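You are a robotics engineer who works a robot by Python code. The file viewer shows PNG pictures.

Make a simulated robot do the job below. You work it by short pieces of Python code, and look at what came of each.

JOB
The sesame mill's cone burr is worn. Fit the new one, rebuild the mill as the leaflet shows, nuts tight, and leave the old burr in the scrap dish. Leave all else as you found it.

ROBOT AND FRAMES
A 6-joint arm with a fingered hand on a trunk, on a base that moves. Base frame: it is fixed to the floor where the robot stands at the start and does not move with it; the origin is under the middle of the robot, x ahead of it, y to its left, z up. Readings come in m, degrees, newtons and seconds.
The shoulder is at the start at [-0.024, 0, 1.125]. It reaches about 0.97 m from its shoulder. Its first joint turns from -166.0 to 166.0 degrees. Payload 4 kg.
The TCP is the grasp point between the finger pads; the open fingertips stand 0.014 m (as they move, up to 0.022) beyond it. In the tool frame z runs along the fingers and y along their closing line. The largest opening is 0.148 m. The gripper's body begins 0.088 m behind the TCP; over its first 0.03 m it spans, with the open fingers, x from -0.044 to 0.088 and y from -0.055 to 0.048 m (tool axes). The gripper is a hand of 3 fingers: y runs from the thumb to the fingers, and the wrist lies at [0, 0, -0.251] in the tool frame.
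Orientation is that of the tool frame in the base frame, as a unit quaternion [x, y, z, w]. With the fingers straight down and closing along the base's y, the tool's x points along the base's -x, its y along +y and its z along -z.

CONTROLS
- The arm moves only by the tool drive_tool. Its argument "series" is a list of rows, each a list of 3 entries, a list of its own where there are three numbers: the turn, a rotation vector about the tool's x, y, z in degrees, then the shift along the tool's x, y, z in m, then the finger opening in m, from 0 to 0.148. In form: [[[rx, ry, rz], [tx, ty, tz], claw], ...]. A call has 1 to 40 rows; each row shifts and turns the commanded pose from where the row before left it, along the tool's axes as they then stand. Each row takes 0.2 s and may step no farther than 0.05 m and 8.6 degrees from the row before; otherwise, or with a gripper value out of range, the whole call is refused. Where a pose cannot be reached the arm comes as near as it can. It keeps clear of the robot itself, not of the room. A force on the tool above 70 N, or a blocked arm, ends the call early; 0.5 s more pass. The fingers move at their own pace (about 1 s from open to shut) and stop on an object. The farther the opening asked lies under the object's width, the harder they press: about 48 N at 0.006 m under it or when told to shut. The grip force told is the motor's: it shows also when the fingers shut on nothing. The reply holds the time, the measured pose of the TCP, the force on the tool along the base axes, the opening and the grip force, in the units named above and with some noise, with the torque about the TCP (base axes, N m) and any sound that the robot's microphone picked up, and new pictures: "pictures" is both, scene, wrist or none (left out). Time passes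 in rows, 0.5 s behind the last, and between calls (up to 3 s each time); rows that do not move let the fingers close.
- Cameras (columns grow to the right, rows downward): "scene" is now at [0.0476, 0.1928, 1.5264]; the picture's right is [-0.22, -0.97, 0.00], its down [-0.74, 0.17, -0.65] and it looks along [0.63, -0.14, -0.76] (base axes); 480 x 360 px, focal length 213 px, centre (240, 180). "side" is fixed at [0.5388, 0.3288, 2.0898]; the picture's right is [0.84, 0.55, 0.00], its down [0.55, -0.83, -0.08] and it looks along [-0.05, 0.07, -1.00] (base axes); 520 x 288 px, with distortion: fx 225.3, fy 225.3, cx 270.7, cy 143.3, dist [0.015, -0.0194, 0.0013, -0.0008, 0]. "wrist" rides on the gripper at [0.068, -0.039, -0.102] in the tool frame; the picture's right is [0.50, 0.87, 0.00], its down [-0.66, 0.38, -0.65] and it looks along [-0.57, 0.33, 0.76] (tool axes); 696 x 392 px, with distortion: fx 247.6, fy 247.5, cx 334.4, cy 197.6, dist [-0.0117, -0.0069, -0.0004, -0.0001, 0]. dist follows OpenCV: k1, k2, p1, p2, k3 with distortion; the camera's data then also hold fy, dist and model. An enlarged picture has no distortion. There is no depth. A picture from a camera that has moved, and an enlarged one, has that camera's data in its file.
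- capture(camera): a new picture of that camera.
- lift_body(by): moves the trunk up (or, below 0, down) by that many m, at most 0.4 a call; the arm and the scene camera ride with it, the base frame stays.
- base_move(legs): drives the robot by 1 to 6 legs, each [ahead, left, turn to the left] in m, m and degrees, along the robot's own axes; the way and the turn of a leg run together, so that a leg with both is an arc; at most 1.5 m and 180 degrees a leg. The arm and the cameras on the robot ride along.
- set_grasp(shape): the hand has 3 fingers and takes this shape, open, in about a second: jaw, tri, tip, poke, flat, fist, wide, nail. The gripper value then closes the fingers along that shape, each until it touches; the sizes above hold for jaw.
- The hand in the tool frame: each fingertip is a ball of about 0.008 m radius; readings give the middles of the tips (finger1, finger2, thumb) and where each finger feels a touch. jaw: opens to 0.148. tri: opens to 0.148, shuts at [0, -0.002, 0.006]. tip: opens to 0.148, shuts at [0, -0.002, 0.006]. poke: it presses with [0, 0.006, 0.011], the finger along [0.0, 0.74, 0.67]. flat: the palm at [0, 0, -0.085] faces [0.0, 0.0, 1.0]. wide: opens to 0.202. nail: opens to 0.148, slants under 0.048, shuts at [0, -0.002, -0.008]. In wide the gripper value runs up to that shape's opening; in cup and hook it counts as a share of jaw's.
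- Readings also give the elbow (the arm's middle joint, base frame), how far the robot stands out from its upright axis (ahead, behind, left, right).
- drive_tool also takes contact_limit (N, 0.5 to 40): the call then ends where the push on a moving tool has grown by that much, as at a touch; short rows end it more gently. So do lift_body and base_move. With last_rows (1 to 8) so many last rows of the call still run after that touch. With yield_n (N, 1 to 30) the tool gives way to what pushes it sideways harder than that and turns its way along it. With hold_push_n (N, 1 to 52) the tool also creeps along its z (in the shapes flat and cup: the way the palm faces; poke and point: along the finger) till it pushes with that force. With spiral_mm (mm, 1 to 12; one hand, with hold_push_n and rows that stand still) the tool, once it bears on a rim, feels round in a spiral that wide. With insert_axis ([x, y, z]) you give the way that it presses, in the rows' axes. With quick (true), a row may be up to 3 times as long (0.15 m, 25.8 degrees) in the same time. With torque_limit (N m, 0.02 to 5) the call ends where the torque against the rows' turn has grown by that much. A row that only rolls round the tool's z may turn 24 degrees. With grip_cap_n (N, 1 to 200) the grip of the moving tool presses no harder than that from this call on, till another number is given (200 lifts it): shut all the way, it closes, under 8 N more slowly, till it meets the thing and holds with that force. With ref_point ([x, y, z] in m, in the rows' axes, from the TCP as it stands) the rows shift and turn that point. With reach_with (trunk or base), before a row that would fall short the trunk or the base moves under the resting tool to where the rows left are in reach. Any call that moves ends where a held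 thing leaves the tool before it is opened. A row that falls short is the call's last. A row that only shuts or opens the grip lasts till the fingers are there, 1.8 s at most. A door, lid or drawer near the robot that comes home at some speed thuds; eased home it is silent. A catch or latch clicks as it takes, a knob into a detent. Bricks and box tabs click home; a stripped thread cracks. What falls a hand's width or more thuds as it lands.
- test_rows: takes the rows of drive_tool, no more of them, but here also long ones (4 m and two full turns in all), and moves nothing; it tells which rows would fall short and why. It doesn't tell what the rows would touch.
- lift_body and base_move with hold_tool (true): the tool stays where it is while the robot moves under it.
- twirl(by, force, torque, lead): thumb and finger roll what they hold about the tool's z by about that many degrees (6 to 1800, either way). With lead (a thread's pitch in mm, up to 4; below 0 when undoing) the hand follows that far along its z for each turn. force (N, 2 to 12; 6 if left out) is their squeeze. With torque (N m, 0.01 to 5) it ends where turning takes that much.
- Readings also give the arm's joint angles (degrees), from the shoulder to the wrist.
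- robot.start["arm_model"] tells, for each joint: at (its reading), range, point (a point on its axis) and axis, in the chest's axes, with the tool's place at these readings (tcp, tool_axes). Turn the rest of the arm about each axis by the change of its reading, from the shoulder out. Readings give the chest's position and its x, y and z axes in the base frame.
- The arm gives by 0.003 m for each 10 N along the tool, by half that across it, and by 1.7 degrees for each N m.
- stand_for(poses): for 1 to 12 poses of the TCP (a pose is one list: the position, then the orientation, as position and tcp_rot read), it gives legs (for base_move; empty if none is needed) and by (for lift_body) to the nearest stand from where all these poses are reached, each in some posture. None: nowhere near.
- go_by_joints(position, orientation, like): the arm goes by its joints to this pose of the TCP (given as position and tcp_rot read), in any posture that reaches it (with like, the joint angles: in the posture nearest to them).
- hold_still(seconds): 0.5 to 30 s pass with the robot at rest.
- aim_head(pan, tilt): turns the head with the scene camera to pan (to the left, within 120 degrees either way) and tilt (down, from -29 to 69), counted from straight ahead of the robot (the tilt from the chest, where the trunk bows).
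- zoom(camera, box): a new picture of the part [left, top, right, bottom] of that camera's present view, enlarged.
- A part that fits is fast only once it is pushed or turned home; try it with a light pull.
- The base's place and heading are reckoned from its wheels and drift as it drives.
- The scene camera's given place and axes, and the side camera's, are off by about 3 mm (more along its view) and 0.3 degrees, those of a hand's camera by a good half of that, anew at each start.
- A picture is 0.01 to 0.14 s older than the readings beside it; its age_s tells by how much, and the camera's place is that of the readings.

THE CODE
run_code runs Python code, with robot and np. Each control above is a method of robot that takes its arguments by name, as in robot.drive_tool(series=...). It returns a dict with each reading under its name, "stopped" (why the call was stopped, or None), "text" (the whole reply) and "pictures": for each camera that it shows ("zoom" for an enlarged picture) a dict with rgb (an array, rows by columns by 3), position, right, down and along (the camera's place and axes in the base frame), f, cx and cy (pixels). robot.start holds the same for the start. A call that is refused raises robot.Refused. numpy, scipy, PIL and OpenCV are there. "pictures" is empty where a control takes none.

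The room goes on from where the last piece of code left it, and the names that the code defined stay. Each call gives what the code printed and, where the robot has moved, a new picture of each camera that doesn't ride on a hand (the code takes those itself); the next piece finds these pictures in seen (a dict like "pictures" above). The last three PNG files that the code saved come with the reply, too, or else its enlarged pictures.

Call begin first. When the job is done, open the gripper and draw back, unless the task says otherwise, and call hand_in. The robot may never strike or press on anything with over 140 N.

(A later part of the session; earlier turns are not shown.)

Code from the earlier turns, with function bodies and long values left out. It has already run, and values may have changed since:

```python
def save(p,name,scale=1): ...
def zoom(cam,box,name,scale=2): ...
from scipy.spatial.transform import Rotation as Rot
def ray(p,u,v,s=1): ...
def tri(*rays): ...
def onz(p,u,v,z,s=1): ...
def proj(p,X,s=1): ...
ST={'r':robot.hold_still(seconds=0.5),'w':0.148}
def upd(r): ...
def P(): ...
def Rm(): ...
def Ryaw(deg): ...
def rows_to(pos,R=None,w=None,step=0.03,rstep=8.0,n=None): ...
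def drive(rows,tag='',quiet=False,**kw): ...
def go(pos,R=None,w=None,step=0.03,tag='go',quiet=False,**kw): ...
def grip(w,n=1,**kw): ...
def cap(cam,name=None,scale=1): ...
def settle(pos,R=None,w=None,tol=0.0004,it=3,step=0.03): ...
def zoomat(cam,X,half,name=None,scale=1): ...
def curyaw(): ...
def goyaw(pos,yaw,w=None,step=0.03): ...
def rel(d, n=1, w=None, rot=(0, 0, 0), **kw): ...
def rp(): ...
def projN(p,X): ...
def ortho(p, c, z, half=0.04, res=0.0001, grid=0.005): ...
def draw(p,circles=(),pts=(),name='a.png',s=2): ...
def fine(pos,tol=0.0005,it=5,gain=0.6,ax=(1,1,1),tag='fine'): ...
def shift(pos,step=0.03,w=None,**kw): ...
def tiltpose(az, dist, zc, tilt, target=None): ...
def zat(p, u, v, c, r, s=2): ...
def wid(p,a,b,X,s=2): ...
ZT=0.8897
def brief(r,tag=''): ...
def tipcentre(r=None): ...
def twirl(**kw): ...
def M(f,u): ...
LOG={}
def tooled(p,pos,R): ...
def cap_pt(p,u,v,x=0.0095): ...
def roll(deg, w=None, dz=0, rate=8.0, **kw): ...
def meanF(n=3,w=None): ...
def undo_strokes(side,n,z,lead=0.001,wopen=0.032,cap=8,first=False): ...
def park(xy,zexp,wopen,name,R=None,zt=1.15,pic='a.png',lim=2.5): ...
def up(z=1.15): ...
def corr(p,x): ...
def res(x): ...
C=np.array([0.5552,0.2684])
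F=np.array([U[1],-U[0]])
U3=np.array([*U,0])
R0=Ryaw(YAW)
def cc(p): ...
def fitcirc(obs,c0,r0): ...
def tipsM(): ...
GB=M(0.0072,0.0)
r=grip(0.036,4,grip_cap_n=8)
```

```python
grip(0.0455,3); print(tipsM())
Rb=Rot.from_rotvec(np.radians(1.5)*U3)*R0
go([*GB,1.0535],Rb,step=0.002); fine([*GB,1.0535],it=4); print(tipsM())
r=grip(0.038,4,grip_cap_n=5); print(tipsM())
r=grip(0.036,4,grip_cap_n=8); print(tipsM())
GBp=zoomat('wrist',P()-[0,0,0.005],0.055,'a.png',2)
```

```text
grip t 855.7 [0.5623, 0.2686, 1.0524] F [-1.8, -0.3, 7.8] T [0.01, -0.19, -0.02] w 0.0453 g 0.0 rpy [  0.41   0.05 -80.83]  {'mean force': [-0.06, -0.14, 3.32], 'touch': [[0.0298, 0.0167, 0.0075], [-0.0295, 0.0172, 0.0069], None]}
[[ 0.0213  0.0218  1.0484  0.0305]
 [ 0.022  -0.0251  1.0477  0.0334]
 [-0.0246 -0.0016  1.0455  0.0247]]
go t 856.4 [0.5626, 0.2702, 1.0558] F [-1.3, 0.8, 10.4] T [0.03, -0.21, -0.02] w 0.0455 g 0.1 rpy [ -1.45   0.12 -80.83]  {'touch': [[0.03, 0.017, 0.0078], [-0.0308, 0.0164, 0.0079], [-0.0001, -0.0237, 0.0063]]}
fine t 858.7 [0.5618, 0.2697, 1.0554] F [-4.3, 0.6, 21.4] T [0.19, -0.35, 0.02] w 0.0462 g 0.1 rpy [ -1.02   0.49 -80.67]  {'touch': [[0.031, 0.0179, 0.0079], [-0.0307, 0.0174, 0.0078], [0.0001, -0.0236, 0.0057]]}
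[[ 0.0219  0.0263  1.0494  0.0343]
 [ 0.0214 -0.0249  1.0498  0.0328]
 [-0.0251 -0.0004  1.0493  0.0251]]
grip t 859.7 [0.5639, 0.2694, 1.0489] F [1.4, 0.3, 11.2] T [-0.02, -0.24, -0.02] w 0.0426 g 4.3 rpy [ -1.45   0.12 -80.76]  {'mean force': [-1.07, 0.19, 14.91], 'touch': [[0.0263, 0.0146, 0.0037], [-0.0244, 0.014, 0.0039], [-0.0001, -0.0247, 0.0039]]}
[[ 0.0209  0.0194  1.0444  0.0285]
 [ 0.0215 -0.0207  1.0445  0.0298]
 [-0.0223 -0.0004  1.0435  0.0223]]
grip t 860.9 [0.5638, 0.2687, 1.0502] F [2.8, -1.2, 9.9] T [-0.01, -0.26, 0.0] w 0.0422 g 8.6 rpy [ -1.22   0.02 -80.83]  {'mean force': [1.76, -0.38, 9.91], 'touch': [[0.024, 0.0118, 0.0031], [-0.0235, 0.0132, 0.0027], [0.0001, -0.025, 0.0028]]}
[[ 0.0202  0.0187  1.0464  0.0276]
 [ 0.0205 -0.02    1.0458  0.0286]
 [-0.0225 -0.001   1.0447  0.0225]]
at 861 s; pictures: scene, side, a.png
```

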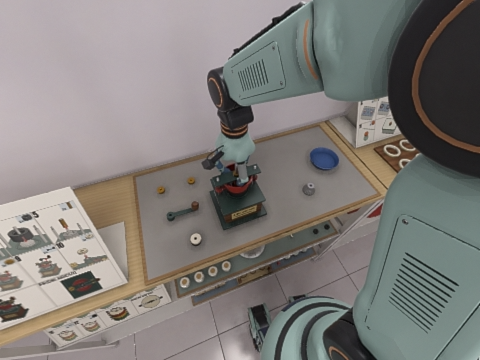

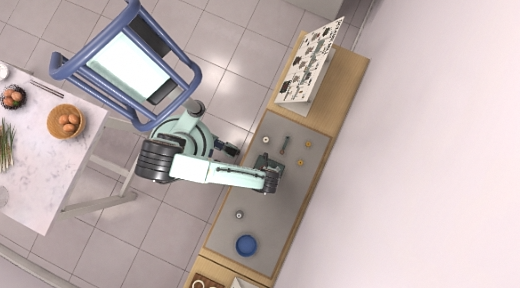

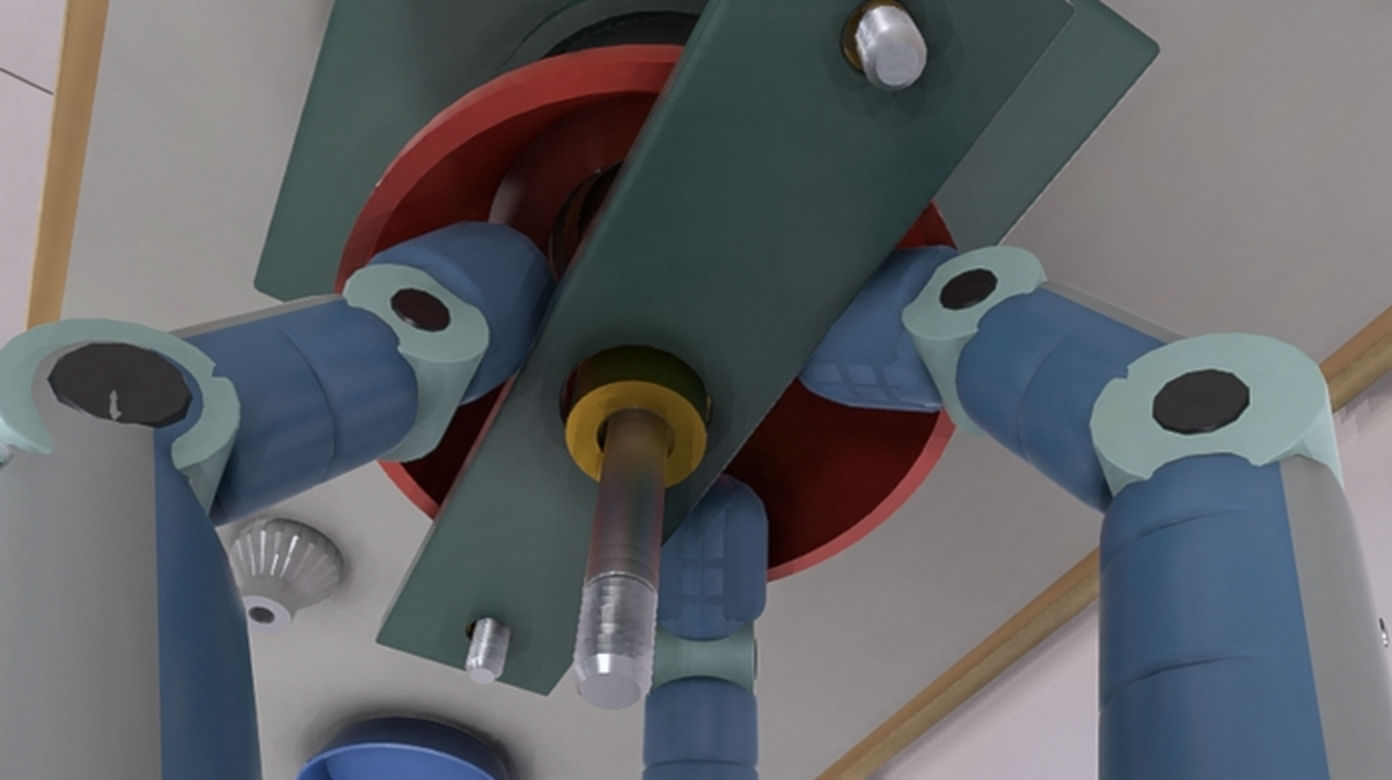

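```python
def fine(pos,tol=0.0005,it=5,gain=0.6,ax=(1,1,1),tag='fine',fmax=3.0):
    for i in range(it):
        e=(np.array(pos)-P())*np.array(ax)
        if np.linalg.norm(e)<tol: break
        f=np.array(ST['r']['contact_force'])
        if f@(e/np.linalg.norm(e))<-fmax: print('fine: force',f); break
        rel(e*gain,quiet=True)
        if ST['r']['stopped']: break
    if tag: brief(ST['r'],tag)
rel([0,0,0.0025],2); print(tipsM())
rel([0,0,0.002],2,w=0.046); print(tipsM())
rel([0,0,0.002],2); print(tipsM(),meanF())
```

```text
t 861.5 [0.5639, 0.2689, 1.0505] F [1.3, -1.0, 3.1] T [-0.01, -0.15, -0.02] w 0.0411 g 8.3 rpy [ -1.38   0.03 -80.83]  {'touch': [[0.023, 0.0103, 0.0029], [-0.023, 0.0118, 0.0046], [-0.0004, -0.0251, 0.0028]]}
[[ 0.0204  0.0189  1.0466  0.0278]
 [ 0.0206 -0.0198  1.0461  0.0285]
 [-0.0224 -0.0008  1.045   0.0224]]
 t 862.4 [0.5631, 0.269, 1.0501] F [1.0, 0.4, 2.2] T [0.02, -0.08, -0.01] w 0.0445 g 0.1 rpy [ -1.6    0.29 -80.92]  {'touch': [[0.0254, 0.0142, 0.0045], [-0.025, 0.0145, 0.0038], None]}
[[ 0.0226  0.018   1.0458  0.0289]
 [ 0.0217 -0.0196  1.0462  0.0293]
 [-0.0243 -0.0005  1.0444  0.0243]]
 t 863.7 [0.5635, 0.2693, 1.0516] F [1.4, 0.1, 2.7] T [0.01, -0.09, -0.02] w 0.0454 g 0.0 rpy [ -1.94   0.16 -80.76]  {'touch': [[0.0276, 0.0135, 0.0047], [-0.0258, 0.0144, 0.0054], [-0.0004, -0.0247, 0.0049]]}
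[[ 0.0212  0.0215  1.0474  0.0302]
 [ 0.0223 -0.0218  1.0467  0.0312]
 [-0.0239 -0.0004  1.0461  0.0239]] [ 0.35 -0.17  2.26]
at 864 s; pictures: scene, side
```

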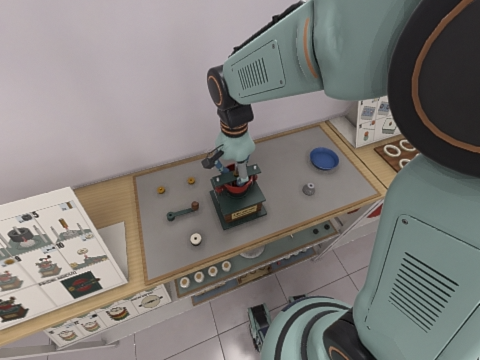

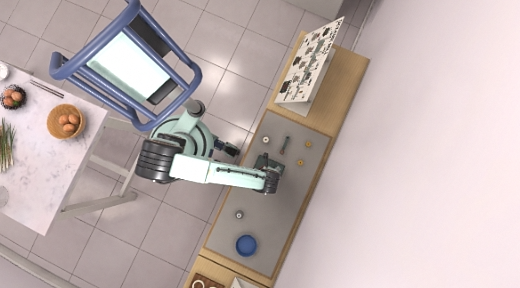

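```python
rel([0,0,0.0025],2); print(tipsM(),meanF())
r=grip(0.038,4,grip_cap_n=5); print(tipsM())
r=grip(0.036,4,grip_cap_n=8); print(tipsM())
GBp=zoomat('wrist',P()-[0,0,0.005],0.055,'a.png',2)
LOG['bridge_grasp']=(P().copy(),Rm())
r=rel([0,0,0.006],4,contact_limit=6); print(tipsM(),meanF())
GBp2=zoomat('wrist',P()-[0,0,0.005],0.055,'b.png',2)
```

```text
t 865.2 [0.5633, 0.2697, 1.0512] F [0.3, 0.4, 0.6] T [0.04, 0.0, -0.02] w 0.0421 g 0.1 rpy [ -1.94   0.16 -80.76]  {'touch': [[0.0262, 0.012, 0.0047], [-0.0244, 0.012, 0.0056], [0.0, -0.0252, 0.0055]]}
[[ 0.022   0.0225  1.0458  0.0315]
 [ 0.0229 -0.0214  1.045   0.0313]
 [-0.0232  0.0004  1.0463  0.0232]] [-0.48  0.22  0.11]
grip t 867.2 [0.5635, 0.2697, 1.0513] F [-0.2, 0.2, 0.7] T [-0.02, 0.0, -0.03] w 0.0426 g 4.9 rpy [ -1.94   0.16 -80.76]  {'mean force': [0.1, 0.31, -0.12], 'touch': [[0.0197, 0.0068, 0.005], [-0.0191, 0.007, 0.004], [0.0006, -0.0253, 0.0053]]}
[[ 0.0221  0.0202  1.0456  0.0299]
 [ 0.022  -0.0196  1.0456  0.0294]
 [-0.023   0.0004  1.0464  0.023 ]]
grip t 868.4 [0.5643, 0.2705, 1.052] F [0.5, 0.6, -0.1] T [0.01, -0.01, 0.02] w 0.0391 g 8.4 rpy [ -1.94   0.16 -80.76]  {'mean force': [0.59, 0.13, -0.01], 'touch': [[0.0188, 0.0075, 0.0048], [-0.0176, 0.0069, 0.0042], [0.0003, -0.0251, 0.0067]]}
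[[ 0.0211  0.0199  1.0463  0.029 ]
 [ 0.022  -0.0175  1.0475  0.0281]
 [-0.0221  0.0011  1.0471  0.0221]]
 t 869.5 [0.5638, 0.269, 1.0571] F [2.6, -1.0, -1.9] T [0.02, -0.03, 0.0] w 0.0402 g 7.3 rpy [ -1.94   0.16 -80.76]  {'touch': [[0.0192, 0.0059, 0.0032], [-0.0178, 0.0073, 0.0038], [0.0001, -0.0257, 0.0064]]}
[[ 0.0204  0.0188  1.0529  0.0277]
 [ 0.0197 -0.019   1.0523  0.0274]
 [-0.0228 -0.0003  1.0522  0.0228]] [ 2.    0.45 -2.05]
at 870 s; pictures: scene, side, a.png, b.png
```

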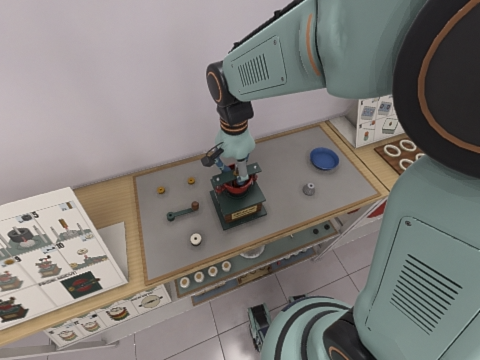

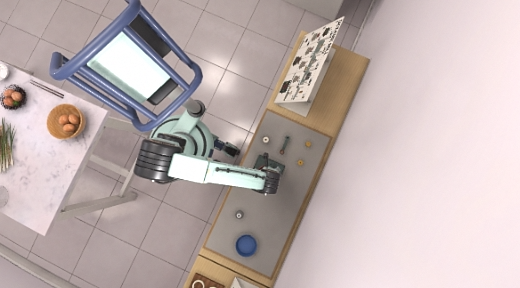

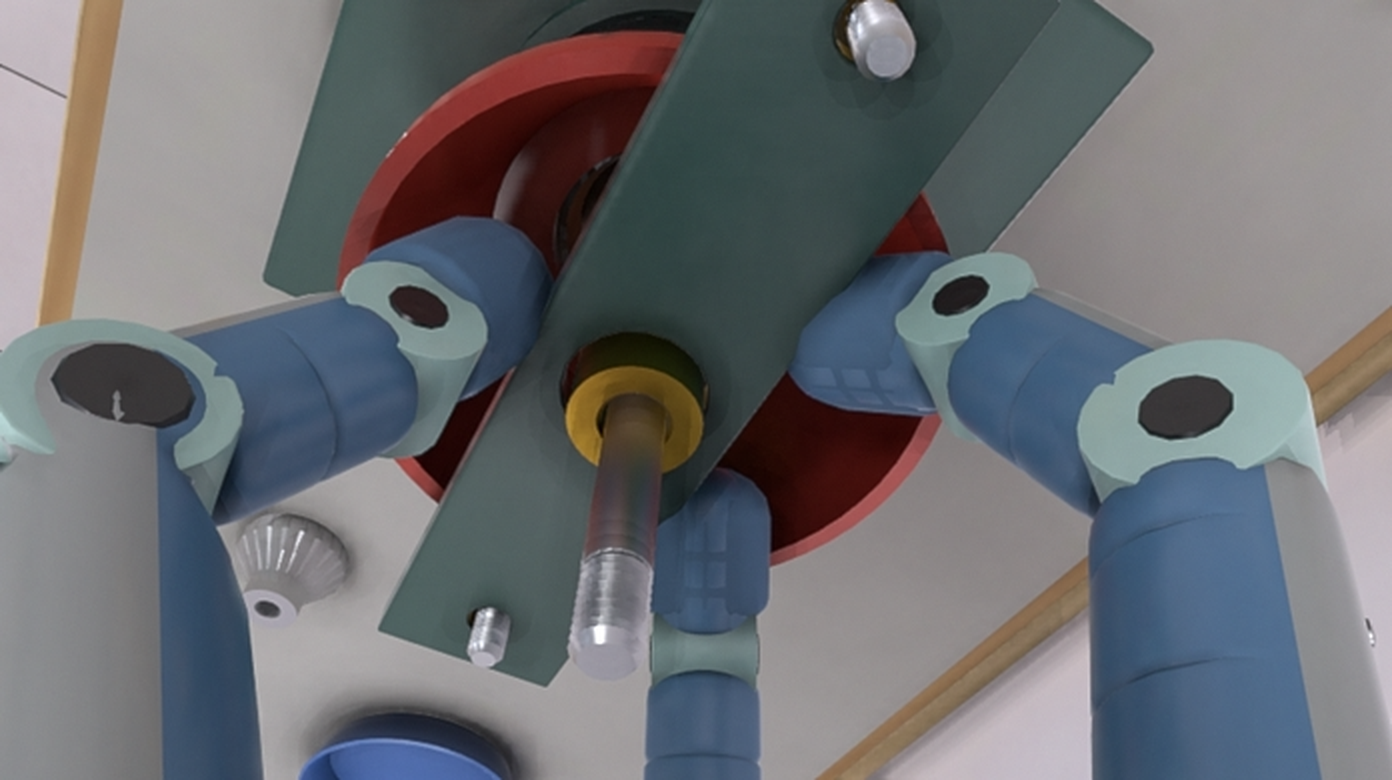

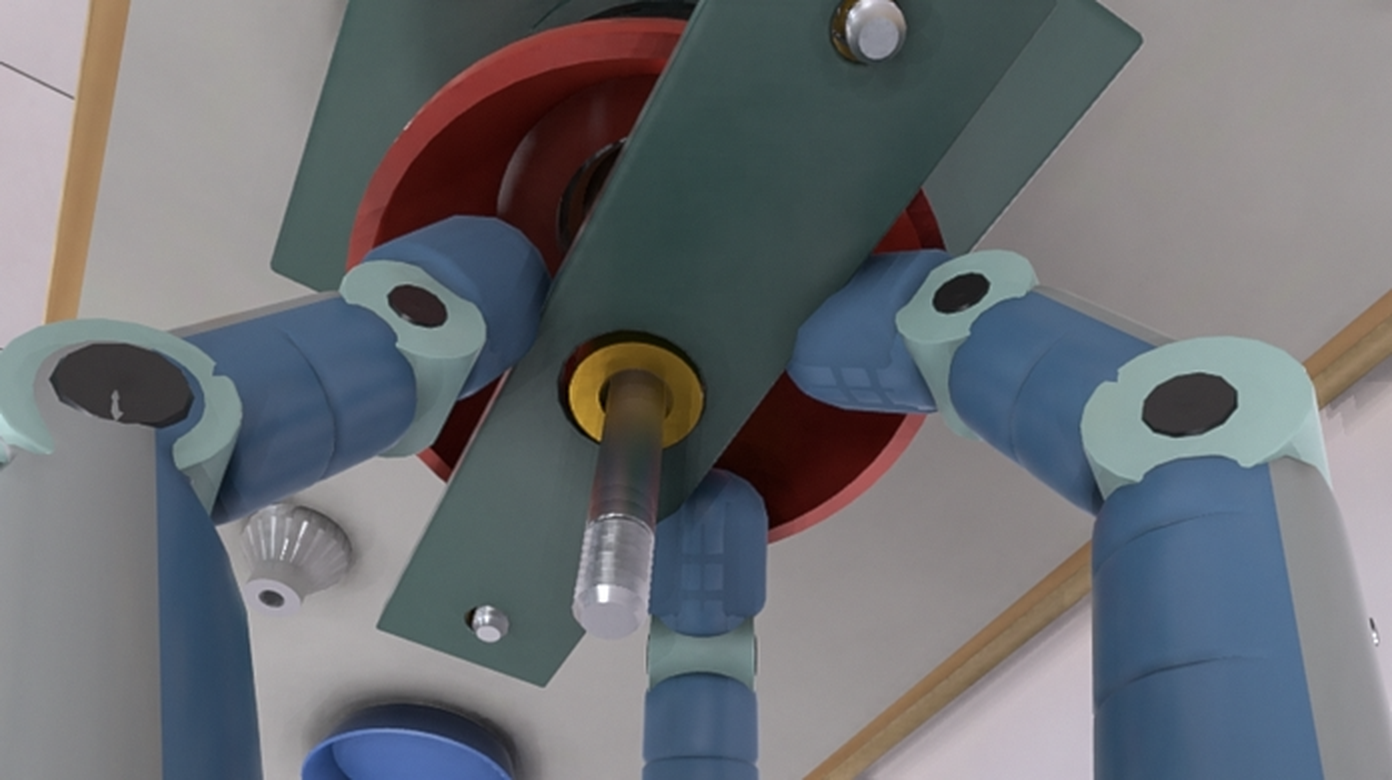

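```python
r=rel([0.001,0,0.014],7,contact_limit=5); print(tipsM(),meanF())
GBp3=zoomat('wrist',P()-[0,0,0.005],0.055,'a.png',2)
T=ST['r'].get('touch')
if not r['stopped'] and all(t is not None and t[2]<0.0085 for t in T):
    r=rel([0,0,0.056],14,contact_limit=5); print(tipsM(),meanF())
    brief(upd(robot.hold_still(seconds=2)))
    HB=zoomat('wrist',P()-[0,0,0.005],0.055,'b.png',2)
    zoomat('scene',[*C,1.10],0.07,'c.png',2)
```

```text
t 872.1 [0.5644, 0.2693, 1.0725] F [0.8, 0.4, -1.6] T [0.0, -0.03, -0.03] w 0.0401 g 7.9 rpy [ -1.94   0.16 -80.76]  {'touch': [[0.0145, 0.0075, 0.0042], [-0.0155, 0.0068, 0.003], [0.0004, -0.0246, 0.0054]]}
[[ 0.0226  0.0154  1.0703  0.0273]
 [ 0.0225 -0.0162  1.0686  0.0278]
 [-0.0222 -0.0001  1.0676  0.0222]] [ 0.34  0.05 -1.21]
 t 876.0 [0.5646, 0.2692, 1.1286] F [-0.2, -0.4, -1.8] T [-0.01, -0.06, 0.02] w 0.0397 g 8.5 rpy [ -1.94   0.16 -80.76]  {'touch': [[0.0166, 0.0071, 0.0035], [-0.0159, 0.0064, 0.0034], [0.0005, -0.0249, 0.0058]]}
[[ 0.0228  0.0152  1.1264  0.0274]
 [ 0.0227 -0.0164  1.1247  0.028 ]
 [-0.022  -0.0003  1.1237  0.022 ]] [-0.12  0.   -1.54]
 t 878.7 [0.5646, 0.2692, 1.1284] F [-0.2, -0.2, -2.5] T [0.01, 0.02, 0.02] w 0.0397 g 8.0 rpy [ -1.94   0.16 -80.76]  {'mean force': [0.1, -0.23, -1.42], 'touch': [[0.0158, 0.007, 0.0044], [-0.0162, 0.0067, 0.0032], [0.0004, -0.0255, 0.0062]]}
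at 879 s; pictures: scene, side, a.png, b.png, c.png
```

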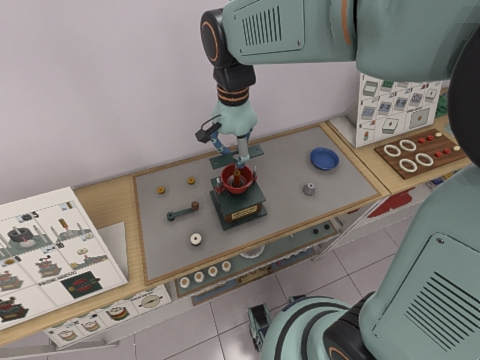

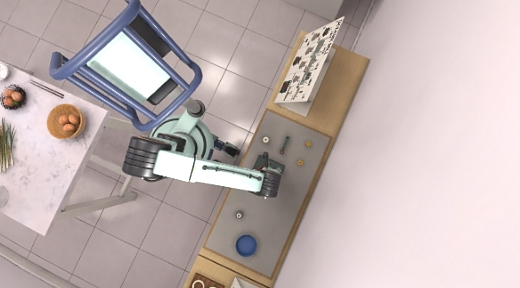

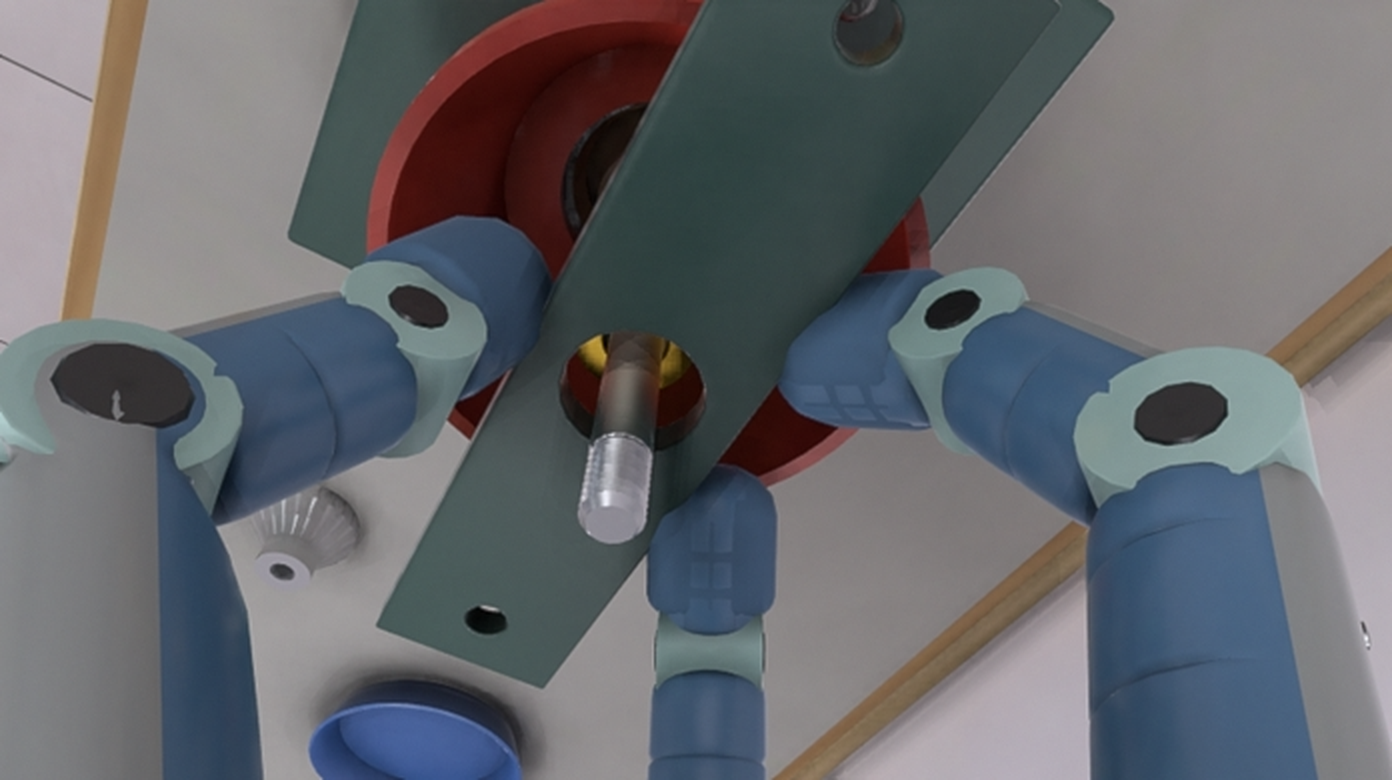

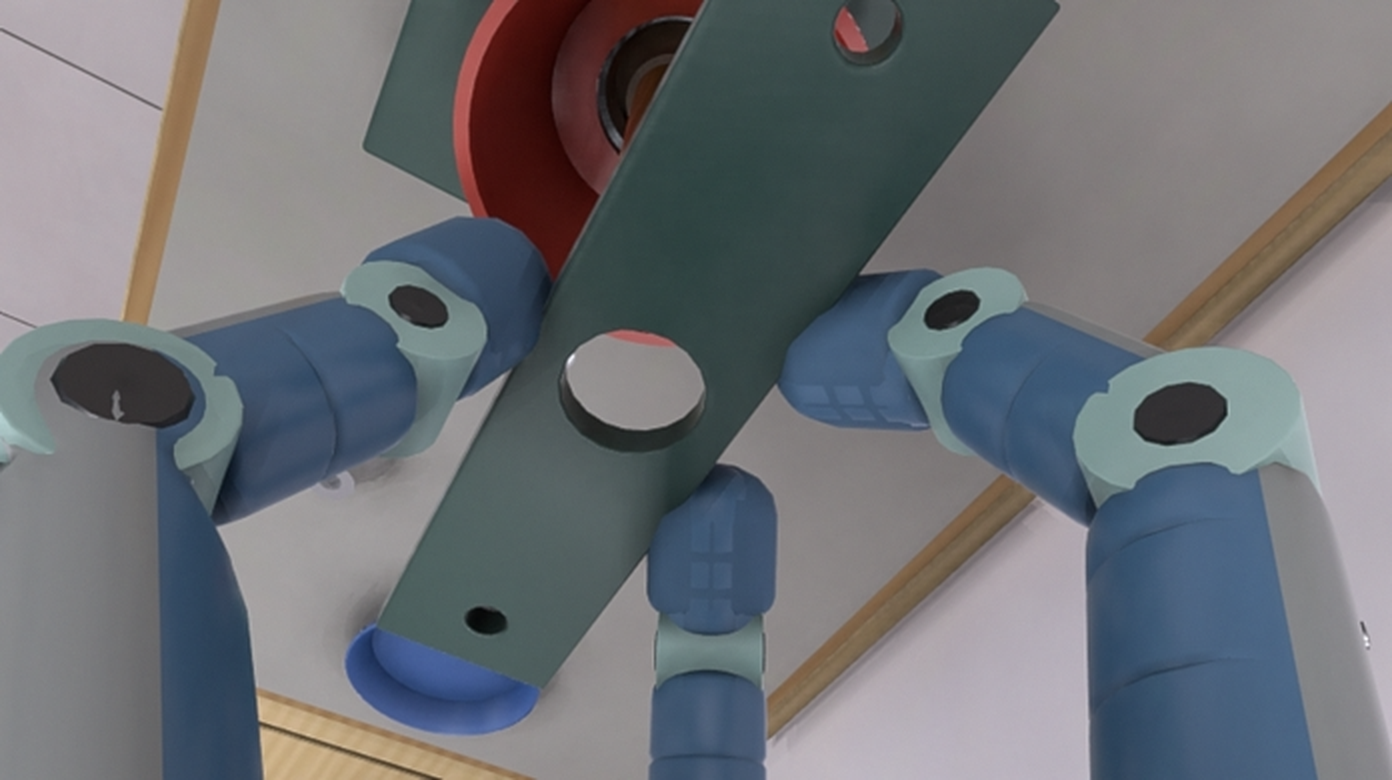

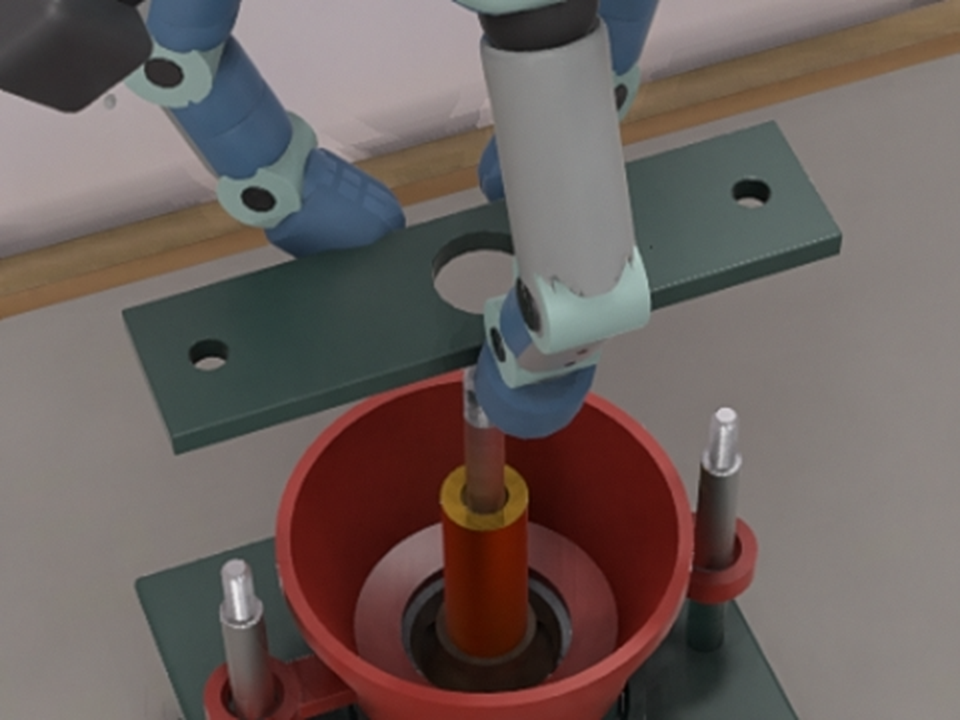

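```python
nR=onz(cc(LOG['nutR_pic']),691,423,ZT+0.013,2)[:2]; nL=LOG['nutL'][2][2][:2]; print(nR,nL)
mid=(nR+nL)/2; S_br=mid+0.0093*F
shift([*S_br,1.13],step=0.012,quiet=True)
brief(ST['r'])
if not ST['r']['stopped']:
    shift([*S_br,0.93],step=0.012,quiet=True); fine([*S_br,0.92],tol=0.001,it=3)
    zoomat('wrist',P()-[0,0,0.005],0.07,'a.png',2)
```

```text
[0.673  0.4131] [0.6545 0.5179]
 t 883.1 [0.6728, 0.4678, 1.1311] F [-0.4, -1.4, -1.5] T [0.04, -0.02, 0.02] w 0.0396 g 8.7 rpy [ -1.94   0.16 -80.76]  {'touch': [[0.0154, 0.0066, 0.0037], [-0.016, 0.0072, 0.0032], [-0.0005, -0.0253, 0.006]]}
fine t 888.5 [0.6727, 0.4656, 0.9191] F [0.0, -0.7, -1.1] T [-0.01, 0.01, -0.01] w 0.0394 g 8.0 rpy [ -1.94   0.16 -80.76]  {'touch': [[0.0144, 0.007, 0.0038], [-0.0158, 0.0061, 0.0027], [0.0004, -0.025, 0.007]]}
at 889 s; pictures: scene, side, a.png
```

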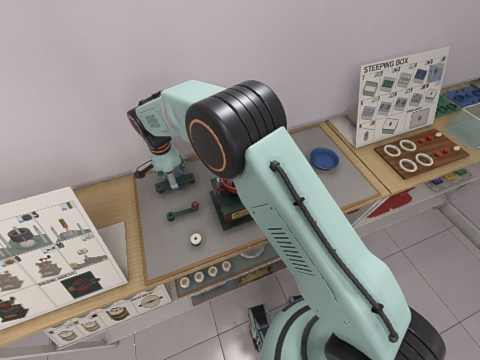

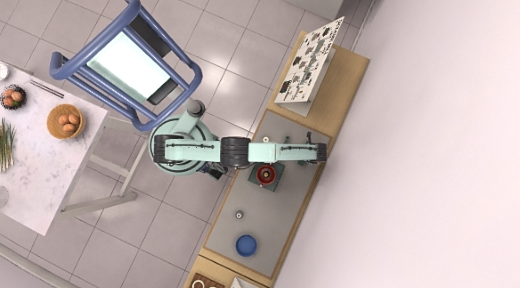

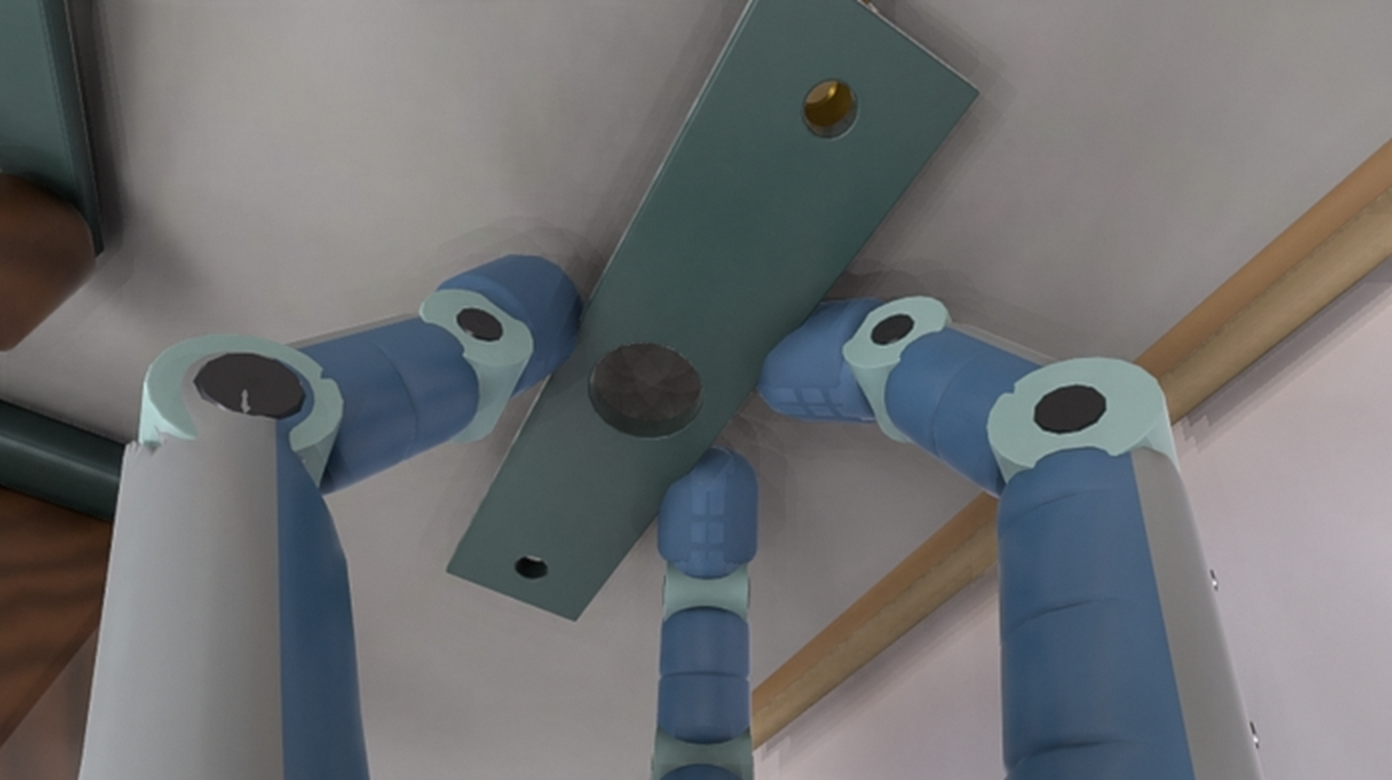

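```python
r=rel([0,0,-0.013],13,contact_limit=2.0); print(meanF())
LOG['bridge']=(P().copy(),Rm())
grip(0.056,2)
LOG['bridge_pic']=zoomat('wrist',P()-[0,0,0.005],0.07,'a.png',2)
up()
go([*C,1.15],R0,0.104,quiet=True); fine([*C,1.14],tag=None)
Hp=zoomat('wrist',[*C,1.04],0.07,'b.png',2)
zoomat('scene',[*mid,0.9],0.07,'c.png',2)
```

```text
t 891.5 [0.6725, 0.4668, 0.9078] F [-0.2, -0.5, -2.1] T [-0.01, -0.03, -0.01] w 0.0394 g 8.6 rpy [ -1.94   0.16 -80.76]  {'touch': [[0.0148, 0.0078, 0.0044], [-0.0159, 0.0065, 0.0029], [0.0001, -0.0253, 0.0059]]}
[-0.36 -0.02 -1.6 ]
grip t 893.4 [0.6725, 0.4668, 0.9078] F [0.3, -0.2, -0.2] T [0.0, 0.01, -0.02] w 0.0564 g 0.1 rpy [ -1.94   0.16 -80.76]  {'mean force': [-0.02, 0.18, -0.6]}
at 901 s; pictures: scene, side, a.png, b.png, c.png
```

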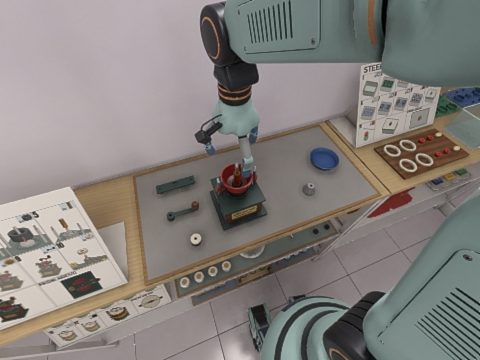

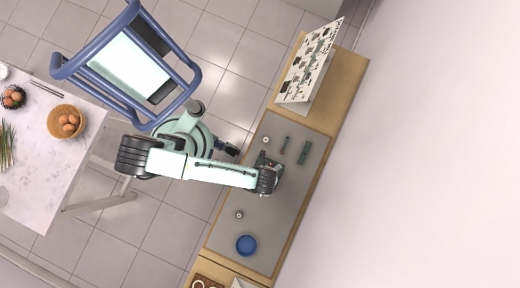

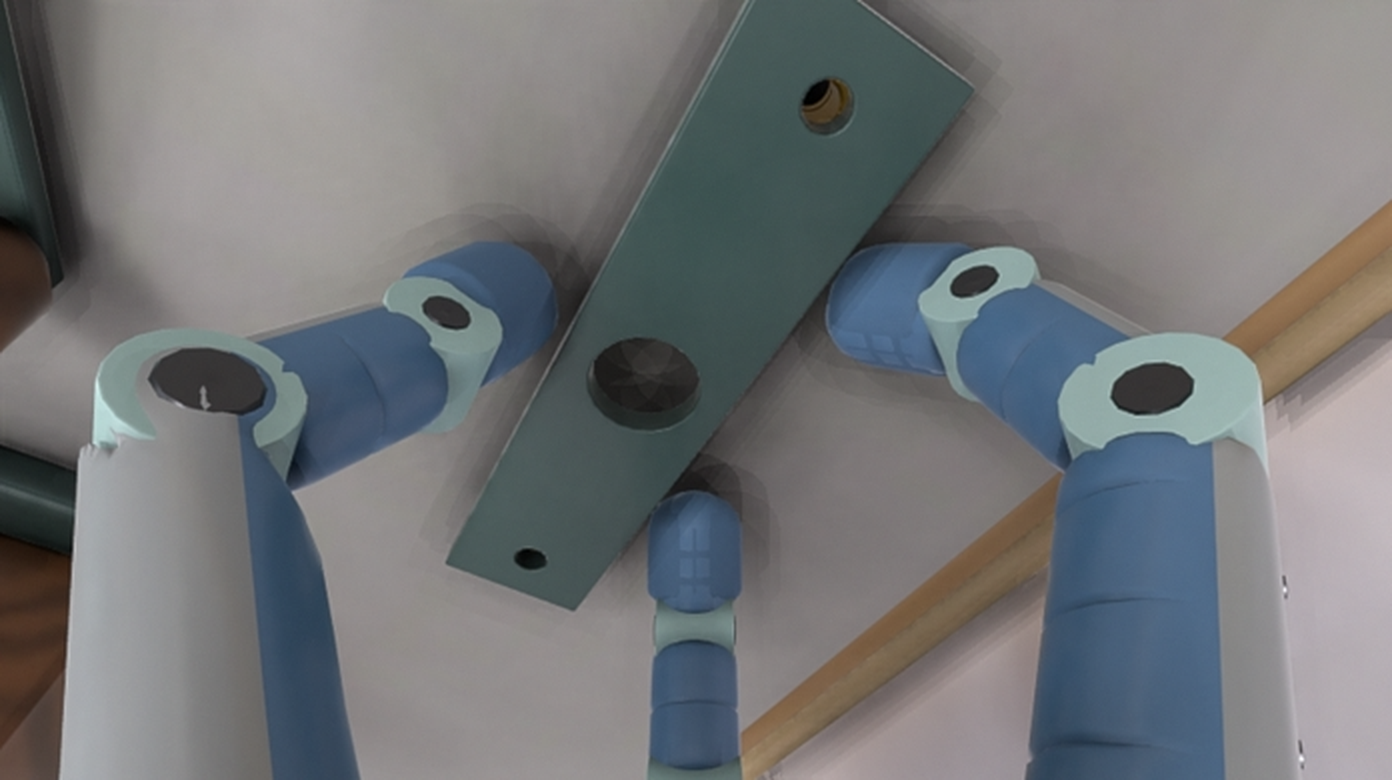

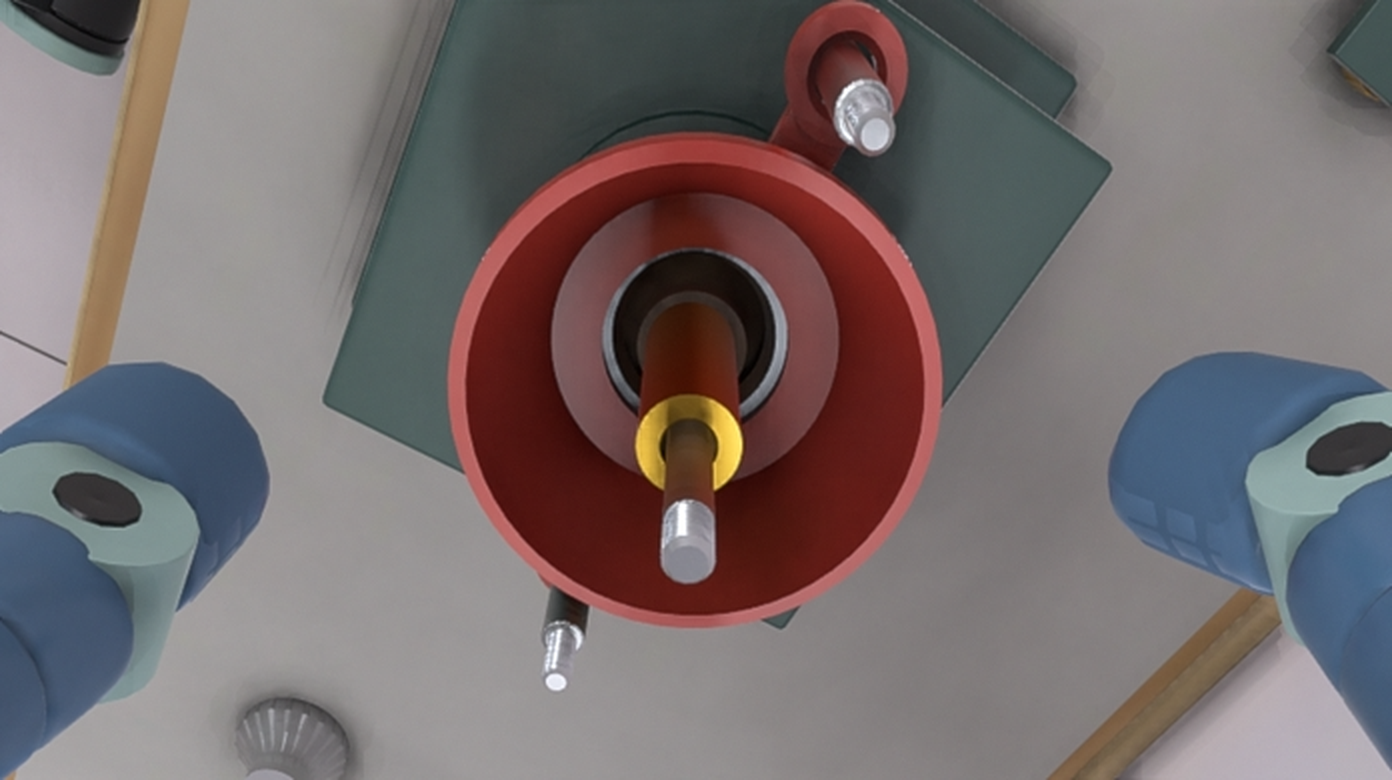

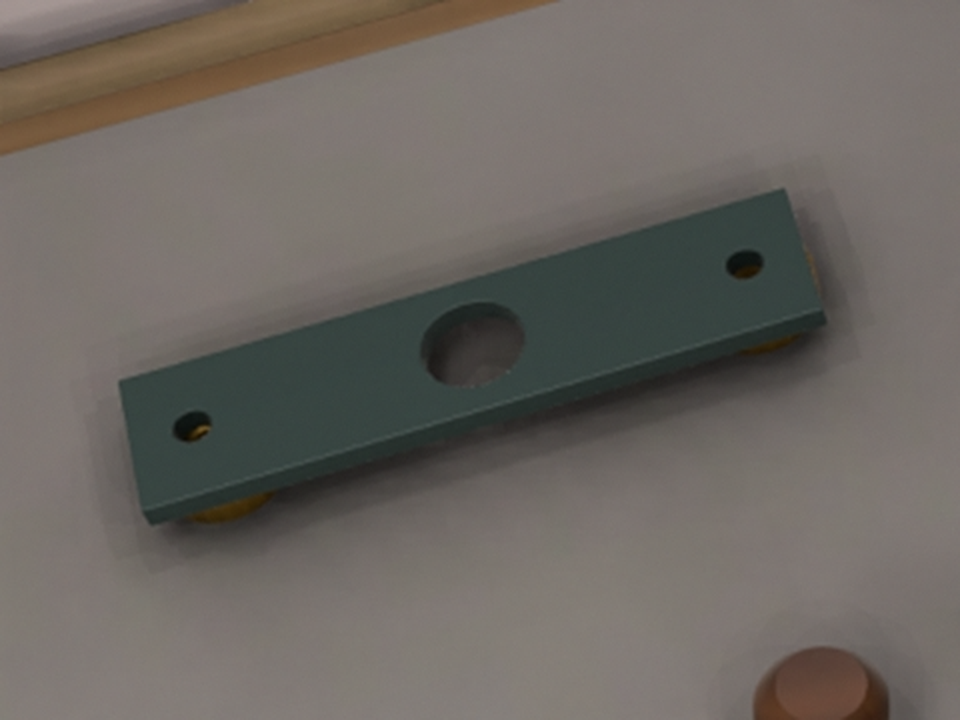

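```python
shift([*C,1.07],step=0.015,contact_limit=4,quiet=True); fine([*C,1.065],tag=None)
shift([*C,1.047],step=0.005,contact_limit=4); fine([*C,1.047],it=4)
r=grip(0.07,4,grip_cap_n=6); print(tipsM(),tipcentre())
r=grip(0.07,3,grip_cap_n=12); print(tipsM(),tipcentre())
LOG['hopper_grasp']=(P().copy(),Rm(),tipcentre())
Gh=zoomat('wrist',P()-[0,0,0.015],0.07,'a.png',2)
r=rel([0,0,0.012],6,contact_limit=8); print(tipsM(),meanF())
Gh2=zoomat('wrist',P()-[0,0,0.015],0.07,'b.png',2)
zoomat('scene',[*C,1.04],0.07,'c.png',2)
```

```text
t 907.8 [0.5552, 0.2668, 1.0487] F [0.7, -0.2, -0.8] T [-0.02, -0.03, -0.01] w 0.1006 g 0.0 rpy [ -0.19  -0.31 -81.24]  
fine t 910.0 [0.5554, 0.2679, 1.0475] F [0.5, 0.7, -0.2] T [0.01, 0.01, 0.02] w 0.1006 g 0.0 rpy [ -0.11  -0.4  -81.24]  
grip t 911.8 [0.5558, 0.2679, 1.047] F [0.5, -0.6, 0.0] T [-0.02, -0.06, 0.01] w 0.0814 g 6.1 rpy [ -0.02  -0.32 -81.24]  {'mean force': [0.77, -0.06, -0.11], 'touch': [[0.0359, 0.02, 0.0041], [-0.0353, 0.0183, 0.0045], [-0.0007, -0.0468, 0.0008]]}
[[ 0.0238  0.0388  1.0406  0.0455]
 [ 0.0236 -0.0417  1.042   0.0479]
 [-0.0508 -0.      1.0414  0.0508]] (array([-0.0007, -0.0032,  0.0057]), np.float64(0.0481094621763687), array([0.5528, 0.2666, 1.0413]))
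grip t 912.5 [0.5557, 0.2679, 1.047] F [1.0, -0.3, 0.8] T [0.0, -0.02, 0.02] w 0.0801 g 12.1 rpy [ -0.02  -0.32 -81.24]  {'mean force': [1.33, -0.31, 0.04], 'touch': [[0.0364, 0.0205, 0.0044], [-0.0357, 0.0187, 0.0043], [0.0, -0.0464, 0.0009]]}
[[ 0.0237  0.0388  1.0406  0.0455]
 [ 0.0233 -0.0395  1.0418  0.0459]
 [-0.0509  0.      1.0414  0.0509]] (array([ 0.0004, -0.0038,  0.0057]), np.float64(0.04750886762307297), array([0.5519, 0.2677, 1.0413]))
 t 914.2 [0.5549, 0.2671, 1.0588] F [-0.2, -0.3, -1.2] T [0.01, -0.02, -0.01] w 0.0801 g 12.3 rpy [ -0.11  -0.4  -81.24]  {'touch': [[0.035, 0.0198, 0.0038], [-0.0356, 0.02, 0.0046], [0.0006, -0.046, 0.0006]]}
[[ 0.0228  0.0376  1.0522  0.044 ]
 [ 0.0217 -0.0422  1.0542  0.0475]
 [-0.0518 -0.0007  1.0533  0.0518]] [-0.19  0.18 -1.07]
at 915 s; pictures: scene, side, a.png, b.png, c.png
```

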